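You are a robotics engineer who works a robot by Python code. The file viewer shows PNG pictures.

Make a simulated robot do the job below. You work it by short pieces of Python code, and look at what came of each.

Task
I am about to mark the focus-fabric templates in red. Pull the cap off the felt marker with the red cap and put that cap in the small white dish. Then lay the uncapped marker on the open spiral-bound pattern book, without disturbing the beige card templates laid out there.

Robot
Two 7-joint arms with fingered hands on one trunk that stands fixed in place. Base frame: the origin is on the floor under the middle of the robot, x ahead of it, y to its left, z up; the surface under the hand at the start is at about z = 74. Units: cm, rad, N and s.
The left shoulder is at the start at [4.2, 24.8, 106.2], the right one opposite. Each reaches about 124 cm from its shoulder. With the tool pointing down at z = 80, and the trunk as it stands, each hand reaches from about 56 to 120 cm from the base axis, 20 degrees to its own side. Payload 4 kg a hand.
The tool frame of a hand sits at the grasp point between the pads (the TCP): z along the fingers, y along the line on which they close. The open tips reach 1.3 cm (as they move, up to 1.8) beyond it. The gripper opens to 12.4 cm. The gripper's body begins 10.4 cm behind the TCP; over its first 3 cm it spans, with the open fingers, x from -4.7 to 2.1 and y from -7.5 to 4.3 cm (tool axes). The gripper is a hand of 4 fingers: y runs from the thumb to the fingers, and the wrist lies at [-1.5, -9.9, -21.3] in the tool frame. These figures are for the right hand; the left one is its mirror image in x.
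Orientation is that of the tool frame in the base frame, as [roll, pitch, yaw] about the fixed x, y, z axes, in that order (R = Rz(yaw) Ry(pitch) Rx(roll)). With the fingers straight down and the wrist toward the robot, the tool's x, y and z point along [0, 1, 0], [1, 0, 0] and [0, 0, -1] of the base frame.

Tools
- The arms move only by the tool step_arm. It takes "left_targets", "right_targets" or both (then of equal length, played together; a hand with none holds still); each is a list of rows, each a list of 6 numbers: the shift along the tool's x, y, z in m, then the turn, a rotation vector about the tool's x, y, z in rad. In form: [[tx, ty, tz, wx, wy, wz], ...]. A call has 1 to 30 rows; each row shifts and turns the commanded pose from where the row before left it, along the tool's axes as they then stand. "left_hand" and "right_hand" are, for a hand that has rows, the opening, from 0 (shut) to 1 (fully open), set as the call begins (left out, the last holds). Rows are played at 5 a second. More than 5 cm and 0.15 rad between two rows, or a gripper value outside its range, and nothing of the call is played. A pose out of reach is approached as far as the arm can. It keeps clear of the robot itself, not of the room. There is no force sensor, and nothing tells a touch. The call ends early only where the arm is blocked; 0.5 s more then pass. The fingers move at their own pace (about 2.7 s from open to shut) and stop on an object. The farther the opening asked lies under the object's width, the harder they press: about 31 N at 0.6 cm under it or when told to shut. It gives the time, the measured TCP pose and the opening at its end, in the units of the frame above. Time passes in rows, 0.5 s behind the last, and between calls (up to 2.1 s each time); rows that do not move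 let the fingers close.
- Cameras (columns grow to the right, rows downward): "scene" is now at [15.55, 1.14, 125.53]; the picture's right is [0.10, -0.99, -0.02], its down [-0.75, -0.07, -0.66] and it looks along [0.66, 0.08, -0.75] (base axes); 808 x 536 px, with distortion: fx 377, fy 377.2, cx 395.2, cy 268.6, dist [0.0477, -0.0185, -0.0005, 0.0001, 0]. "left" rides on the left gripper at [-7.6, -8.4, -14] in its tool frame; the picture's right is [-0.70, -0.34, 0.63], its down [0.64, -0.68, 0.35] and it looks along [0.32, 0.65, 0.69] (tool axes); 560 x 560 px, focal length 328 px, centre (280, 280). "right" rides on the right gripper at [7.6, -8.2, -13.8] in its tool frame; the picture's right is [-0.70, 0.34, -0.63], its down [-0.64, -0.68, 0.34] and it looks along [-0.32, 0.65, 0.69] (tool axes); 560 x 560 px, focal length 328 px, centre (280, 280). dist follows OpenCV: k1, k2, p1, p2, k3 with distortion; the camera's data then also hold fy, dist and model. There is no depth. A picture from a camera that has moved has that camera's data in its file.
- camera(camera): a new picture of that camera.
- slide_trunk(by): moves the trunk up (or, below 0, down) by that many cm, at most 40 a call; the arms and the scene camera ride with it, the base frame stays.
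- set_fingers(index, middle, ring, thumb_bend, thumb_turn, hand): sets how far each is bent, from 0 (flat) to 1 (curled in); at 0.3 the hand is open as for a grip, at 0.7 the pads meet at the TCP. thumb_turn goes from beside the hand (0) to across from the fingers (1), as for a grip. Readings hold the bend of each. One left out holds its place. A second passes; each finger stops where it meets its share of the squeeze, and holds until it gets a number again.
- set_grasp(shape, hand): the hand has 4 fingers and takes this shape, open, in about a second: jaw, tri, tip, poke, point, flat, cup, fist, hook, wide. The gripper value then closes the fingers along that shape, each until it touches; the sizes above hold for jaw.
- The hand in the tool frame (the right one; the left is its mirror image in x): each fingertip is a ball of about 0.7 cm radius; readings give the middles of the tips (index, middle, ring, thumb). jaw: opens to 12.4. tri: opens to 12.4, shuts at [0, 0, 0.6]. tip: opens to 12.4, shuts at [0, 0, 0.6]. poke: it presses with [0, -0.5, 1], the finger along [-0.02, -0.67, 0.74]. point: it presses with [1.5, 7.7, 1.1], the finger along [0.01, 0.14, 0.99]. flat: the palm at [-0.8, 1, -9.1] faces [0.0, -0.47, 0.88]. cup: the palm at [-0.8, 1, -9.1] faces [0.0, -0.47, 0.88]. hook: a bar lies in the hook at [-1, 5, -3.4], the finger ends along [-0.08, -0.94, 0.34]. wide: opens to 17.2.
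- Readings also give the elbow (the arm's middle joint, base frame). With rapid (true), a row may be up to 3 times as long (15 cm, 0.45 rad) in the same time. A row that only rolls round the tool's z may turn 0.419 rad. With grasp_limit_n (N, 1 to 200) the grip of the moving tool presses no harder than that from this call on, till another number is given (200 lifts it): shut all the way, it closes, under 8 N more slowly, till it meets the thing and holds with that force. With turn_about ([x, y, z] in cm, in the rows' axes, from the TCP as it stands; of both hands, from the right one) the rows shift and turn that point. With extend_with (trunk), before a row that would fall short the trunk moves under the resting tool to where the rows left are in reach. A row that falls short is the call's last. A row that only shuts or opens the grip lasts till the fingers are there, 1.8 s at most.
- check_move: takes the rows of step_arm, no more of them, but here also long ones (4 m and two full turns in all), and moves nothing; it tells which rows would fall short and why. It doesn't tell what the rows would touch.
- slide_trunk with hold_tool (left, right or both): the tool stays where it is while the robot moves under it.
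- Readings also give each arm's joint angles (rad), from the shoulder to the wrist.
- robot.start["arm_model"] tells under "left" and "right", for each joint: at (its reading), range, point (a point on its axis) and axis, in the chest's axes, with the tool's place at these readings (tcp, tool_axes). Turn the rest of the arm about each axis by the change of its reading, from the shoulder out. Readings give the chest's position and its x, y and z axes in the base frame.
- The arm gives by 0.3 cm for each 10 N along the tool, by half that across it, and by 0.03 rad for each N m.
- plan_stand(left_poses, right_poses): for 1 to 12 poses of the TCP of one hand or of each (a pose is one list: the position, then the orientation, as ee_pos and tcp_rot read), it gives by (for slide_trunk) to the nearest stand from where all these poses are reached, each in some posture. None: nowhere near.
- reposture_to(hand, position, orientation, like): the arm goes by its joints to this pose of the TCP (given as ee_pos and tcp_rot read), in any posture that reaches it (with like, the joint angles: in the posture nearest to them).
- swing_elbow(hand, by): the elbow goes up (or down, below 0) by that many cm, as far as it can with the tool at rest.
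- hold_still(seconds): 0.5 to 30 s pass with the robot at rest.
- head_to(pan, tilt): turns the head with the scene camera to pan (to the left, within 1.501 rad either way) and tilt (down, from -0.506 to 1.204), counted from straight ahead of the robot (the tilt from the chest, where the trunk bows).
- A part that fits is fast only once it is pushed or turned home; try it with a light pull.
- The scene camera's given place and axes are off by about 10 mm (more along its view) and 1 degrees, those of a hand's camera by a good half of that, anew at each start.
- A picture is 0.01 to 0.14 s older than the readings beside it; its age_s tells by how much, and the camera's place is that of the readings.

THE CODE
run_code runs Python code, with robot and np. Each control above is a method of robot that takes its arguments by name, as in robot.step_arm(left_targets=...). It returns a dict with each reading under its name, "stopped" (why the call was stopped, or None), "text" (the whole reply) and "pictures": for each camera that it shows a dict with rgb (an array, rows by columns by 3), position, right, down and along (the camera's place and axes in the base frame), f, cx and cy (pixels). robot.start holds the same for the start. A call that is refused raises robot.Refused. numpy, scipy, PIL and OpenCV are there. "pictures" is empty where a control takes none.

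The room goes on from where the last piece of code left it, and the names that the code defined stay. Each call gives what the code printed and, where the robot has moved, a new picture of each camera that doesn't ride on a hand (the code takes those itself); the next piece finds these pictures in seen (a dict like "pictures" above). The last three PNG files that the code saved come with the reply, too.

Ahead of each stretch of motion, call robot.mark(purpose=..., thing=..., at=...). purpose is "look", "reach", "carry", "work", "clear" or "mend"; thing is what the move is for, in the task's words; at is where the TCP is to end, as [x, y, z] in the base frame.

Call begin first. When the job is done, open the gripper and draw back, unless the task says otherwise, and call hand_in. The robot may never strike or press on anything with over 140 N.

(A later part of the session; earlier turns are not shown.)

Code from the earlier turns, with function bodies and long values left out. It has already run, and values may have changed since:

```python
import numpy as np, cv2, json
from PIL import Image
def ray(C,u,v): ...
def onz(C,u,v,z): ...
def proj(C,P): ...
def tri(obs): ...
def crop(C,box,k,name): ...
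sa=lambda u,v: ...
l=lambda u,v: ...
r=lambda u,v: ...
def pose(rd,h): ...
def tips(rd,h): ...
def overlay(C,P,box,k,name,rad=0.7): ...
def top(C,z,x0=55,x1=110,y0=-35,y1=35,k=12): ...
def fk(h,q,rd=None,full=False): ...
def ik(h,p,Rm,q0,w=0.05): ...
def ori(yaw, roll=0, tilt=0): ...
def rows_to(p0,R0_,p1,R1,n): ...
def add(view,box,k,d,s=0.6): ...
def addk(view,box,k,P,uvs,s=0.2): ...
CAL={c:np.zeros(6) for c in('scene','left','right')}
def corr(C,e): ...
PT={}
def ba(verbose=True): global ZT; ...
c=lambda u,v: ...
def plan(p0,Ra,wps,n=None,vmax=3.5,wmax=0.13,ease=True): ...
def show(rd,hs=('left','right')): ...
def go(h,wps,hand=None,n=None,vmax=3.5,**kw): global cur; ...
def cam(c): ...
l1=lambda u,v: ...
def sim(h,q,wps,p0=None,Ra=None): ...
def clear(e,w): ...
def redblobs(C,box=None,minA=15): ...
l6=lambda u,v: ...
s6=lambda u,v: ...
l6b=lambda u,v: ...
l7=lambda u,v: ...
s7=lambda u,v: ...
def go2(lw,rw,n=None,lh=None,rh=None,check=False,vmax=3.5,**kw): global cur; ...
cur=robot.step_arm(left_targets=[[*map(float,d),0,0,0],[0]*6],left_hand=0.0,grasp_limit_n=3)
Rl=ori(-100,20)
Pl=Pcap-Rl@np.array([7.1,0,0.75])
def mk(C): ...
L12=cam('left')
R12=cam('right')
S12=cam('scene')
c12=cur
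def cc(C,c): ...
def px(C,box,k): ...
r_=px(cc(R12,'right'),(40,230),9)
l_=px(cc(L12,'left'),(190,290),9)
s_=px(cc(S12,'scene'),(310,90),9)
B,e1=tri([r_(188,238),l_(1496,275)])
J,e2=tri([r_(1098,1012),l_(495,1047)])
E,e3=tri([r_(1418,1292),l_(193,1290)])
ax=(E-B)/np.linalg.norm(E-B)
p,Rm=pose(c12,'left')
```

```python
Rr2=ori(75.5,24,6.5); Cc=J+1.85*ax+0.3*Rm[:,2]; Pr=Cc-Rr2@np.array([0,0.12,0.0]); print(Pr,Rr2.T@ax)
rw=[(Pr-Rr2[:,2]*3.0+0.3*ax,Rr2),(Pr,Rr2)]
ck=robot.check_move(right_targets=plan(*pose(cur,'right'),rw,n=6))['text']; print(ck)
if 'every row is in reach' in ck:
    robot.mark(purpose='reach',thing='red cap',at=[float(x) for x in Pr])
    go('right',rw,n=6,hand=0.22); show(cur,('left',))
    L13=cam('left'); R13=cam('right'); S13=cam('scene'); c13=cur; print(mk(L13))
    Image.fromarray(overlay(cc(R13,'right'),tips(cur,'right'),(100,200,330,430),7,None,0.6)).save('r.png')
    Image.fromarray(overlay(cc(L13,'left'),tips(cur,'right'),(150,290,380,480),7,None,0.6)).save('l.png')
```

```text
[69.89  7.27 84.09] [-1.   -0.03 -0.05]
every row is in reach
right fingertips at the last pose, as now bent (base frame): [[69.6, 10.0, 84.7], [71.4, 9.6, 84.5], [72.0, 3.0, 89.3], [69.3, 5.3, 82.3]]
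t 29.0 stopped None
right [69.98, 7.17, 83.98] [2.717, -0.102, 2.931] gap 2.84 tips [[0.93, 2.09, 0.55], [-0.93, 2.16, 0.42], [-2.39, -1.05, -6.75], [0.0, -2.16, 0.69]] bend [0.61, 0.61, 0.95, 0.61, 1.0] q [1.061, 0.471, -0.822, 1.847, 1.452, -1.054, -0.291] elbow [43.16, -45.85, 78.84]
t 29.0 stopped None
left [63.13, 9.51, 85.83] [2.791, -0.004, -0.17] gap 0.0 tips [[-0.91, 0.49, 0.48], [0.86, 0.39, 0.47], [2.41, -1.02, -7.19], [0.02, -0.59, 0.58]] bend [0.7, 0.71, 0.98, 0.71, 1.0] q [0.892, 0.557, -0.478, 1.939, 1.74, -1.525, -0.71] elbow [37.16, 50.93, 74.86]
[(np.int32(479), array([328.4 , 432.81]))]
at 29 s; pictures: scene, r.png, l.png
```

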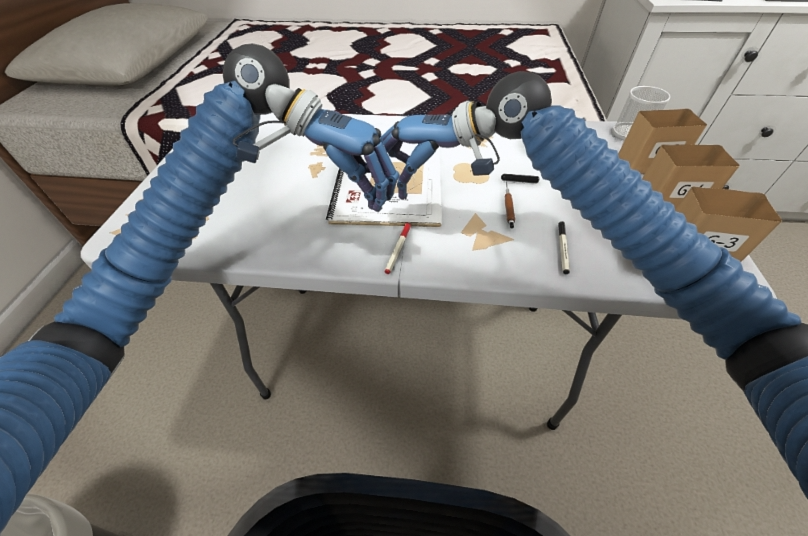

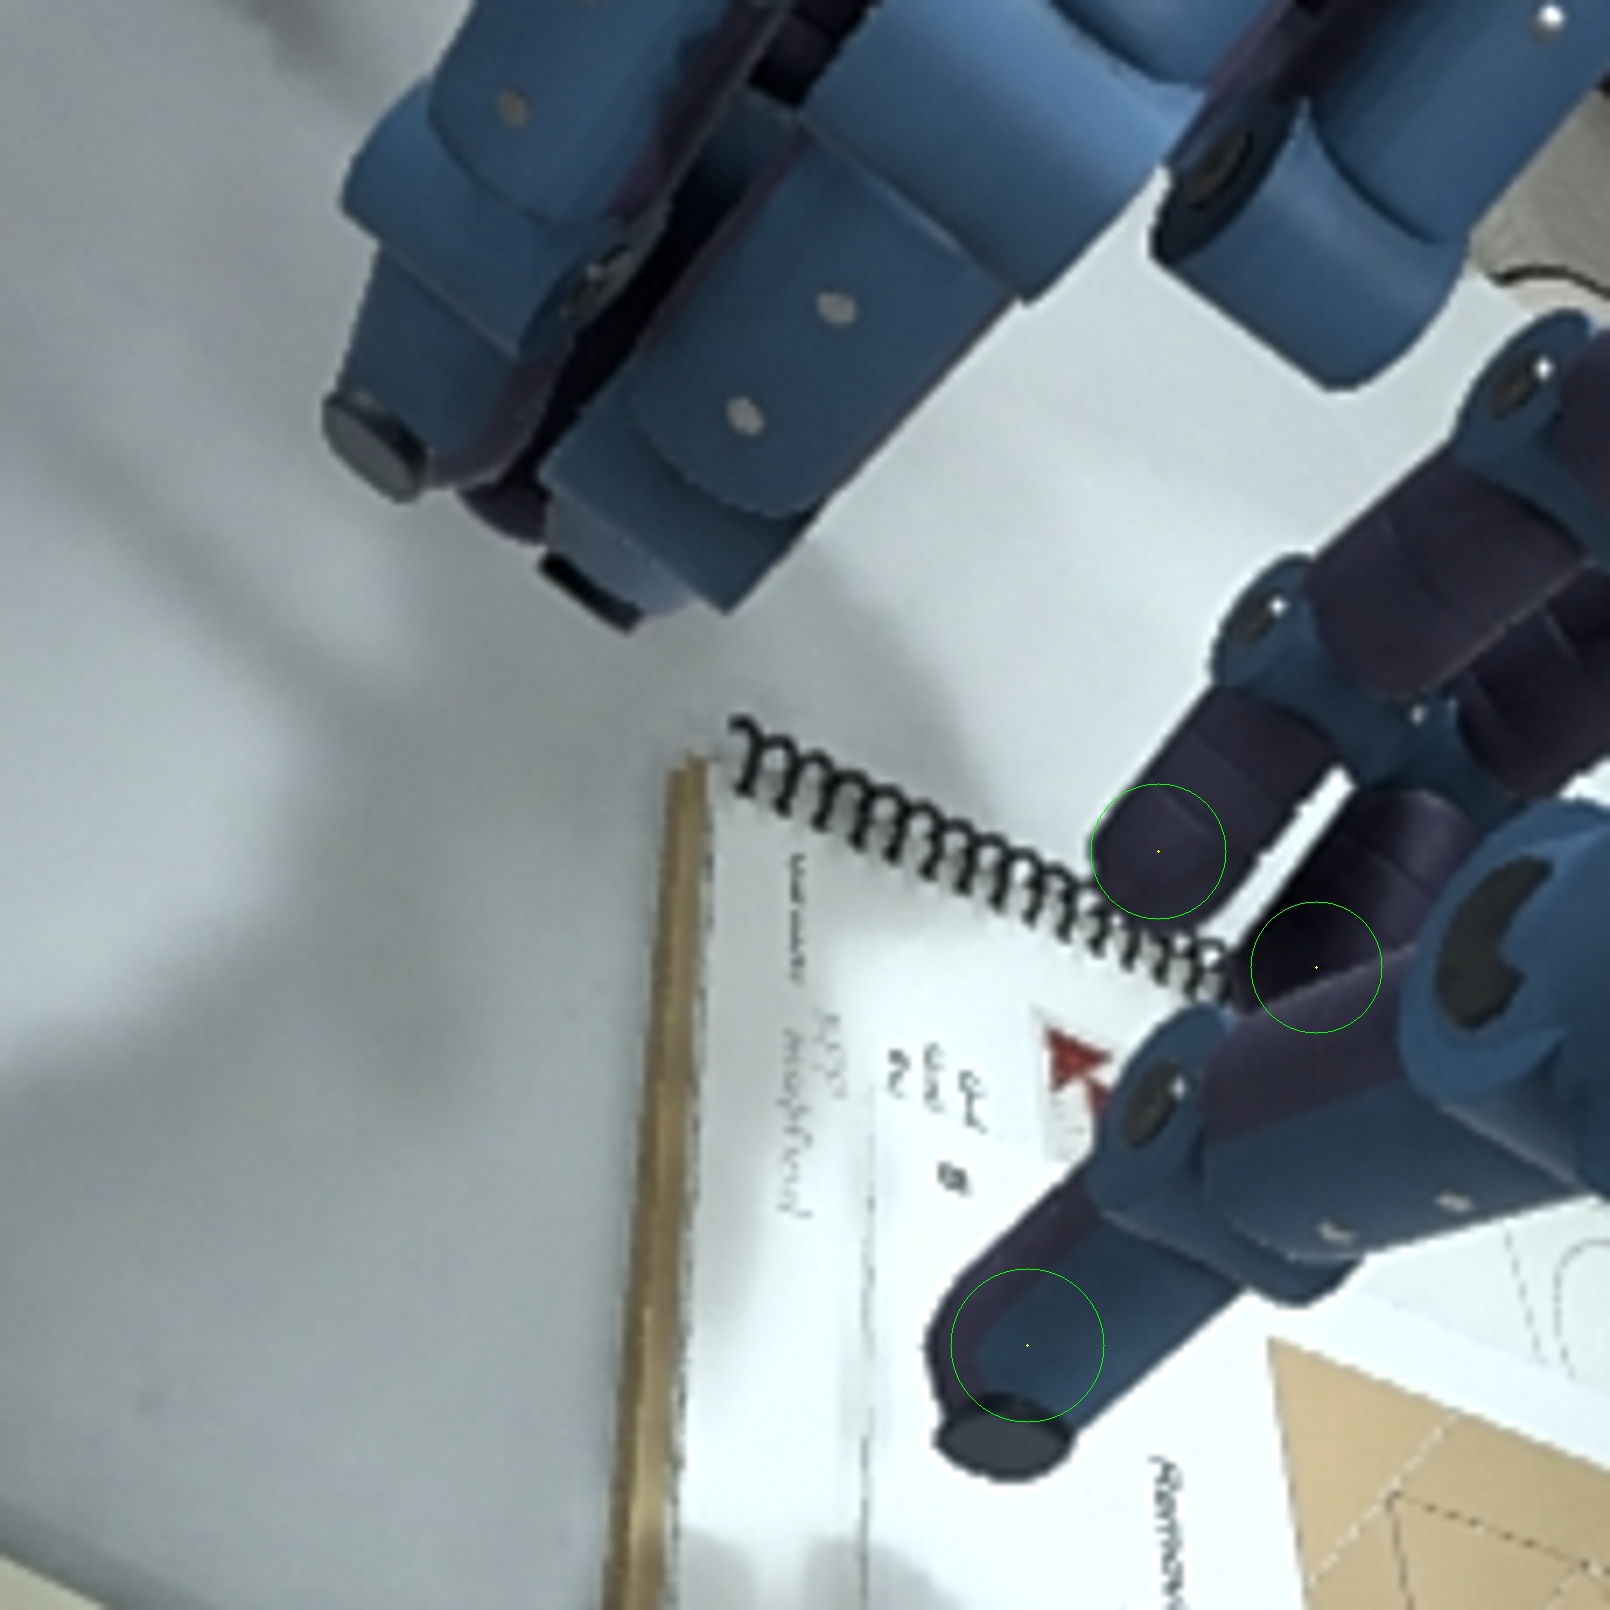

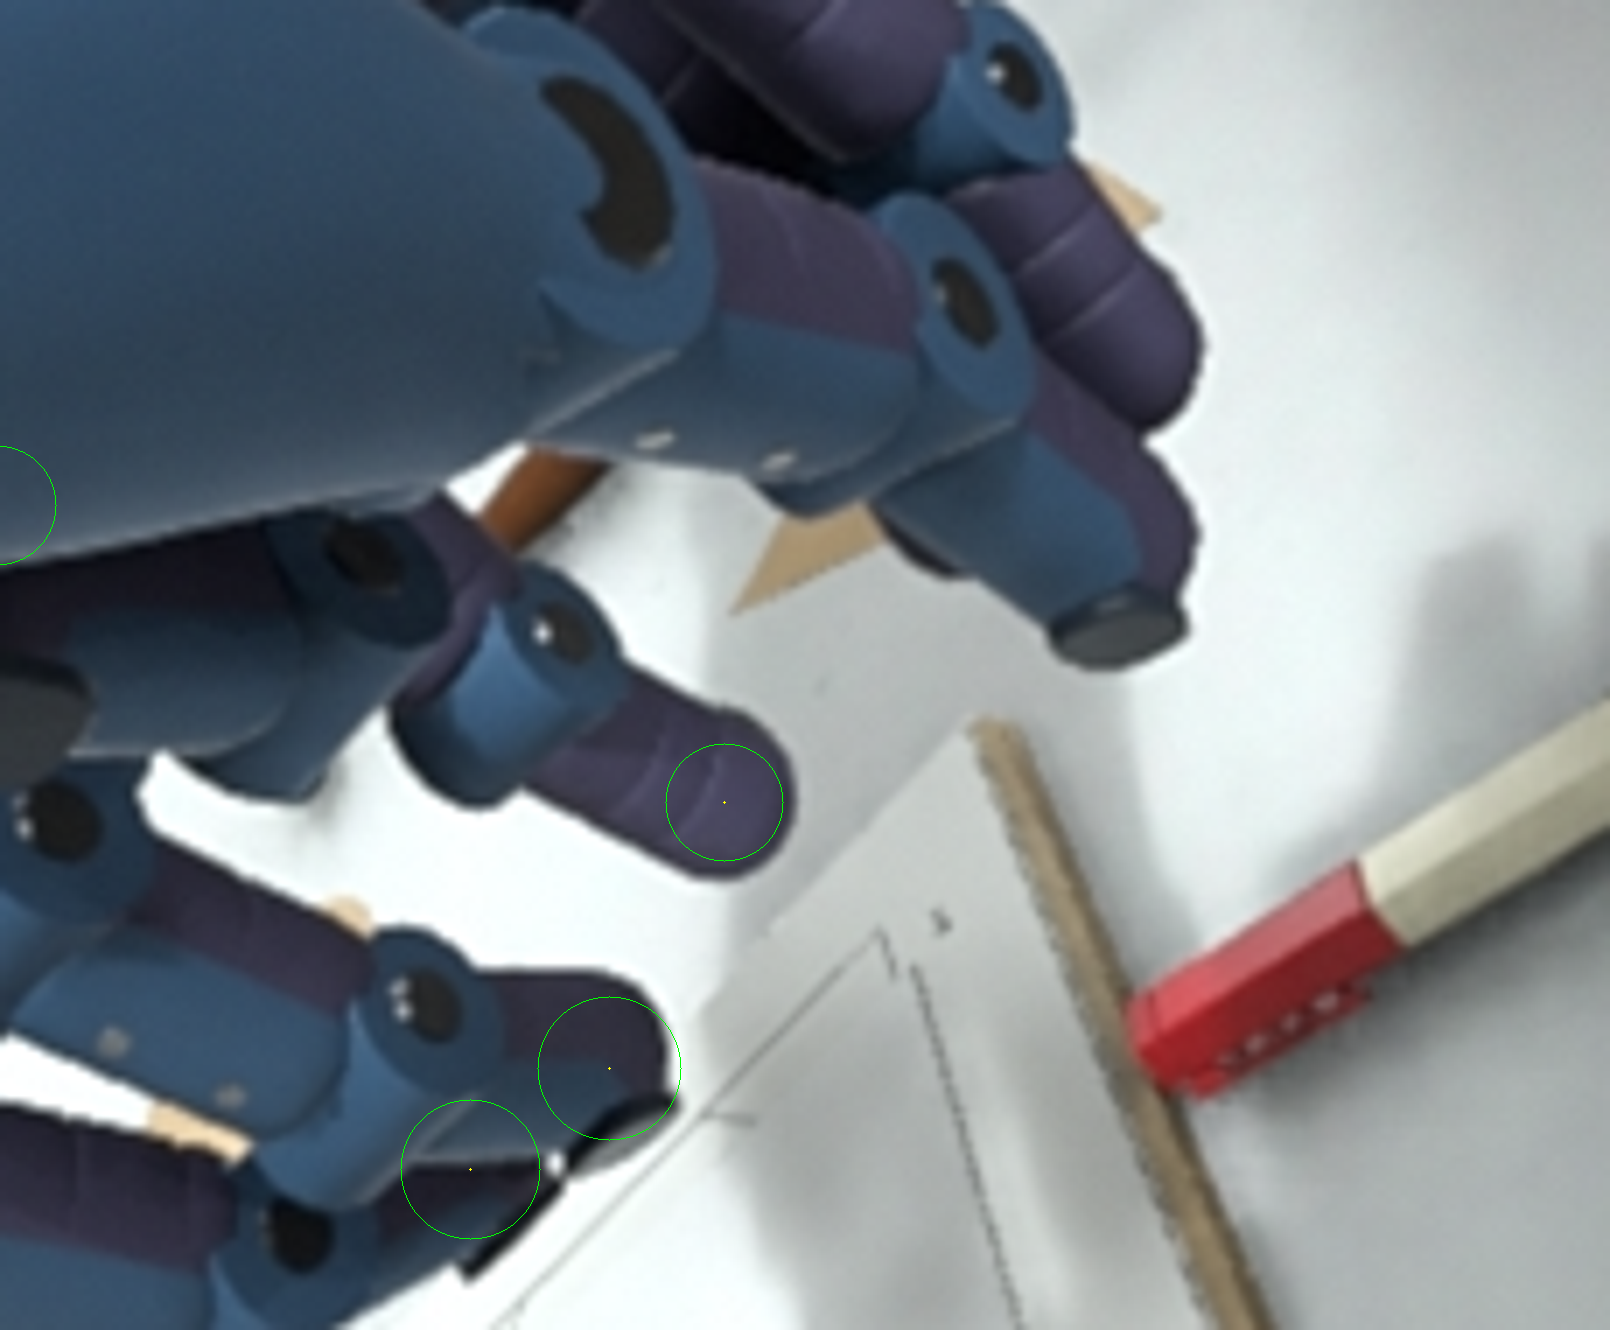

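```python
cur0=cur
for dz in(0,8,12):
    cur=dict(cur0); cur['chest position']=list(np.array(cur0['chest position'])+[0,0,dz])
    pr,Rq=pose(cur0,'right')
    o=sim('right',cur0['right_joint angles'],[(pr,Rq),([68,4,77],ori(78,20,6)),([72,4,80],ori(78,20,6)),([101,-28,86],ori(0,0)),([103,-29,77],ori(0,0))])
    print(dz)
    for q,e,w,err in o: print(q,e,w,round(err,2),clear(e,w))
    pl,Rq=pose(cur0,'left')
    o=sim('left',cur0['left_joint angles'],[(pl,Rq),([61,7,75.4],ori(-102,-3.5)),([75,12,76],ori(-10,0))])
    for q,e,w,err in o: print('  L',q,e,w,round(err,2),clear(e,w))
cur=cur0
L14=cam('left');R14=cam('right');S14=cam('scene')
crop(L14,(0,0,560,560),3,'l.png');crop(R14,(0,0,560,560),3,'r.png');crop(S14,(320,130,460,290),9,'a.png')
```

```text
0
[ 1.06  0.47 -0.82  1.83  1.46 -1.05 -0.31] [ 43.2  -45.82  78.62] [ 69.24 -10.88  99.11] 0.0 (np.float64(10.5), np.float64(14.3))
[ 0.99  0.52 -0.86  1.84  1.47 -1.07 -0.4 ] [ 40.28 -48.47  76.83] [ 68.21 -12.92  93.4 ] 0.0 (np.float64(9.5), np.float64(14.4))
[ 1.06  0.49 -0.84  1.75  1.52 -1.11 -0.43] [ 42.82 -46.77  78.82] [ 72.21 -12.92  96.4 ] 0.0 (np.float64(10.0), np.float64(12.6))
[ 1.39  0.52 -0.89  1.19  0.79 -1.33  0.47] [ 49.01 -48.05  93.09] [ 91.1  -29.49 107.33] 0.0 (np.float64(19.7), np.float64(12.6))
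[ 1.33  0.49 -0.91  1.09  0.77 -1.2   0.44] [ 48.59 -46.77  89.83] [ 93.1  -30.49  98.33] 0.0 (np.float64(16.5), np.float64(7.7))
  L [ 0.89  0.56 -0.48  1.92  1.74 -1.53 -0.72] [36.84 50.72 74.92] [ 67.34  25.66 102.46] 0.0 (np.float64(12.4), np.float64(68.9))
  L [ 0.94  0.54 -0.74  1.97  1.43 -1.63 -0.66] [38.43 49.45 75.59] [64.24 15.09 97.29] 0.0 (np.float64(11.4), np.float64(57.4))
  L [ 0.88  0.46 -0.63  1.94  0.5  -1.65  0.59] [37.88 45.69 72.34] [65.5  15.2  97.32] 0.0 (np.float64(9.8), np.float64(57.5))
8
[ 0.97  0.47 -0.85  1.79  1.44 -0.99 -0.41] [ 40.41 -45.99  83.15] [ 69.24 -10.88  99.11] 0.0 (np.float64(14.7), np.float64(16.1))
[ 0.91  0.52 -0.88  1.79  1.45 -1.   -0.51] [ 37.68 -48.29  81.76] [ 68.21 -12.92  93.4 ] 0.0 (np.float64(13.1), np.float64(15.7))
[ 0.98  0.49 -0.87  1.71  1.5  -1.05 -0.53] [ 40.36 -46.68  83.58] [ 72.21 -12.92  96.4 ] 0.0 (np.float64(14.0), np.float64(14.3))
[ 1.29  0.5  -0.86  1.18  0.73 -1.26  0.47] [ 47.75 -47.47  96.56] [ 91.1  -29.49 107.33] 0.0 (np.float64(23.3), np.float64(15.3))
[ 1.24  0.46 -0.88  1.04  0.71 -1.11  0.42] [ 47.55 -45.47  93.83] [ 93.1  -30.49  98.33] 0.0 (np.float64(20.2), np.float64(10.5))
  L [ 0.79  0.56 -0.5   1.9   1.69 -1.48 -0.84] [33.27 50.98 79.75] [ 67.34  25.66 102.46] 0.0 (np.float64(16.4), np.float64(68.9))
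  L [ 0.84  0.54 -0.76  1.93  1.34 -1.57 -0.76] [35.1  49.36 80.16] [64.24 15.09 97.29] 0.0 (np.float64(15.0), np.float64(57.4))
  L [ 0.74  0.41 -0.58  1.9   0.39 -1.55  0.51] [33.38 43.4  75.19] [65.5  15.2  97.32] 0.0 (np.float64(12.8), np.float64(57.5))
12
[ 0.93  0.47 -0.86  1.77  1.43 -0.96 -0.46] [ 39.07 -45.89  85.59] [ 69.24 -10.88  99.11] 0.0 (np.float64(16.7), np.float64(17.3))
[ 0.87  0.51 -0.9   1.75  1.45 -0.97 -0.57] [ 36.48 -47.99  84.35] [ 68.21 -12.92  93.4 ] 0.0 (np.float64(14.7), np.float64(16.6))
[ 0.94  0.48 -0.88  1.68  1.49 -1.02 -0.59] [ 39.21 -46.44  86.1 ] [ 72.21 -12.92  96.4 ] 0.0 (np.float64(15.9), np.float64(15.3))
[ 1.25  0.49 -0.85  1.16  0.7  -1.21  0.46] [ 47.11 -46.95  98.46] [ 91.1  -29.49 107.33] 0.0 (np.float64(25.2), np.float64(16.6))
[ 1.2   0.44 -0.86  1.    0.68 -1.06  0.41] [ 47.1  -44.54  96.02] [ 93.1  -30.49  98.33] 0.0 (np.float64(22.2), np.float64(12.0))
  L [ 0.74  0.56 -0.51  1.88  1.67 -1.46 -0.9 ] [31.63 50.94 82.4 ] [ 67.34  25.66 102.46] 0.0 (np.float64(18.4), np.float64(68.9))
  L [ 0.79  0.54 -0.77  1.9   1.3  -1.54 -0.81] [33.53 49.15 82.65] [64.24 15.09 97.29] 0.0 (np.float64(16.7), np.float64(57.4))
  L [ 0.67  0.38 -0.55  1.87  0.33 -1.5   0.47] [31.11 42.06 77.  ] [65.5  15.2  97.32] 0.0 (np.float64(14.3), np.float64(57.5))
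at 29 s; pictures: l.png, r.png, a.png
```

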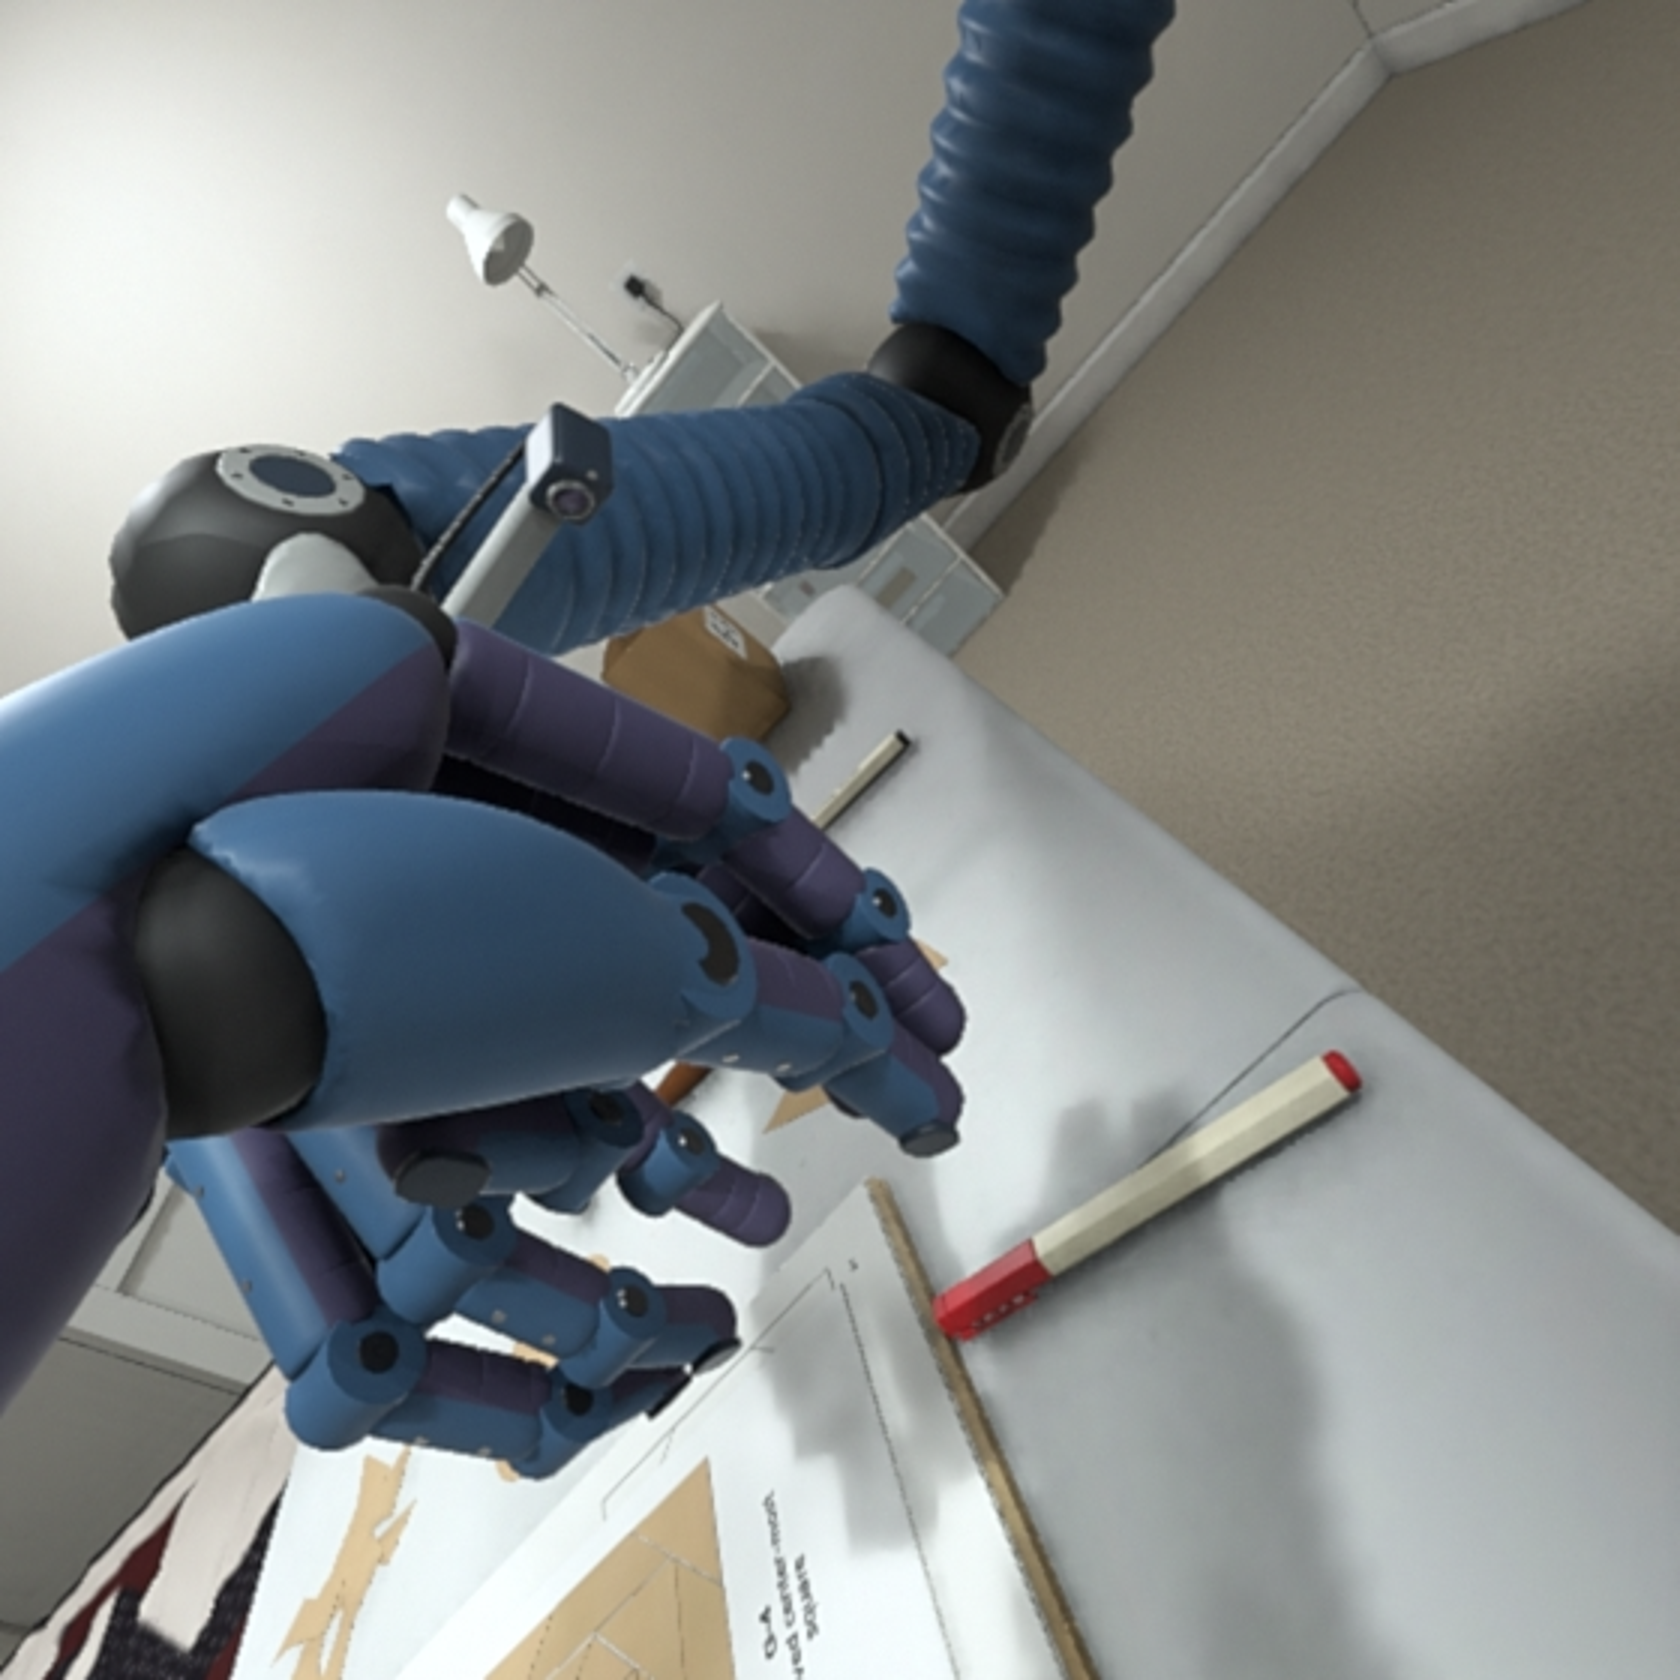

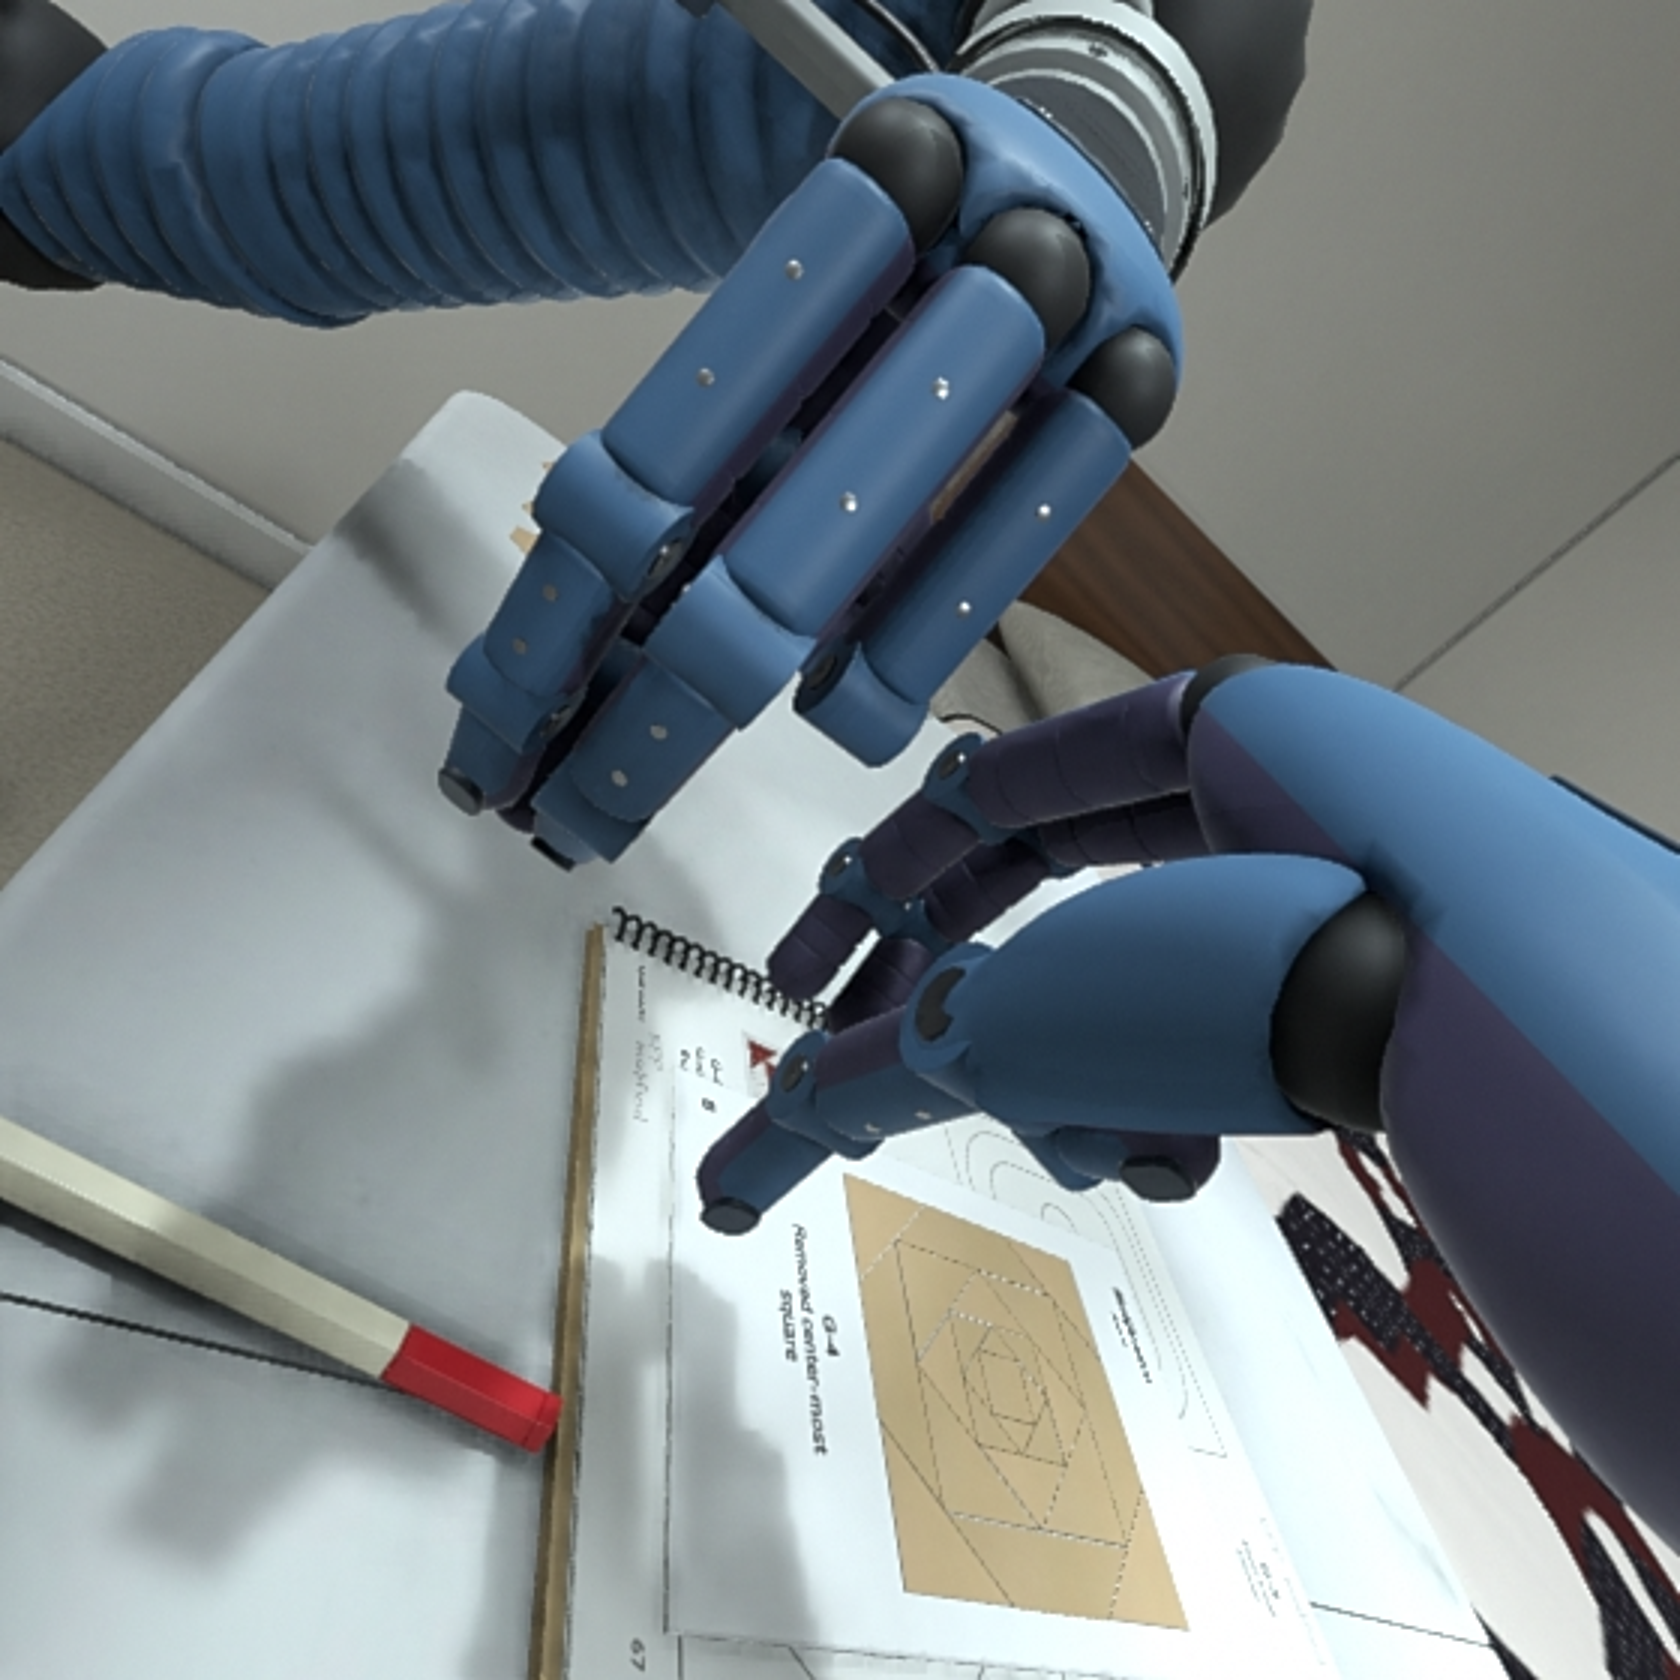

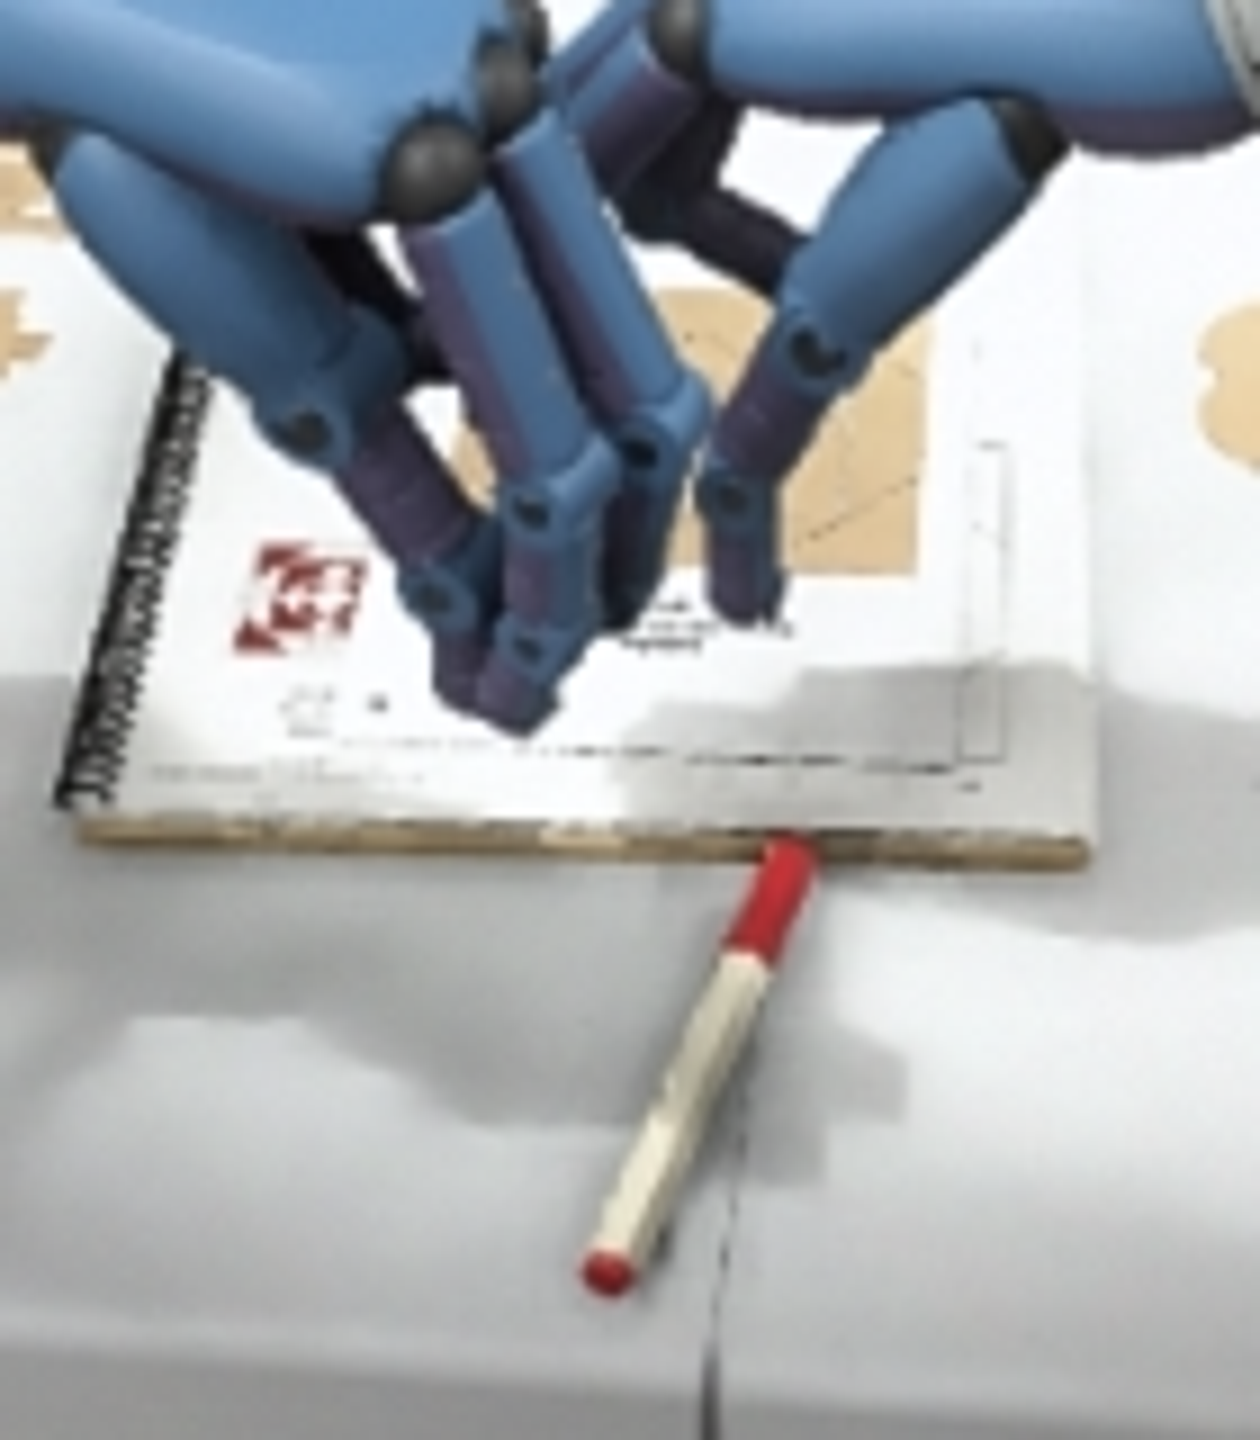

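```python
robot.mark(purpose='mend',thing='felt marker with the red cap',at=[61.0,6.8,75.4])
cur=robot.slide_trunk(by=10,hold_tool='both'); show(cur); print(cur['chest position'],cur['chest axes'])
L15=cam('left');R15=cam('right');S15=cam('scene'); c15=cur
crop(L15,(295,335,465,460),10,'l.png');crop(R15,(0,360,200,500),8,'r.png');crop(S15,(320,160,460,320),9,'a.png')
```

```text
t 31.2 stopped None
left [63.22, 9.55, 85.57] [2.79, 0.002, -0.173] gap 0.0 tips [[-0.91, 0.49, 0.48], [0.86, 0.39, 0.47], [2.35, -0.85, -7.34], [0.02, -0.59, 0.58]] bend [0.7, 0.71, 0.99, 0.71, 1.0] q [0.693, 0.555, -0.52, 1.85, 1.682, -1.471, -0.883] elbow [31.55, 50.71, 81.91]
right [69.88, 7.33, 83.92] [2.717, -0.102, 2.931] gap 2.84 tips [[0.93, 2.09, 0.55], [-0.93, 2.16, 0.42], [-2.39, -1.05, -6.75], [0.0, -2.16, 0.69]] bend [0.61, 0.61, 0.95, 0.61, 1.0] q [0.885, 0.473, -0.885, 1.745, 1.468, -0.953, -0.457] elbow [38.78, -45.95, 85.7]
[-1.17, 0.09, 116.48] [[0.9979, 0.0, -0.0646], [0.0, 1.0, -0.0007], [0.0646, 0.0007, 0.9979]]
at 31 s; pictures: scene, l.png, r.png, a.png
```

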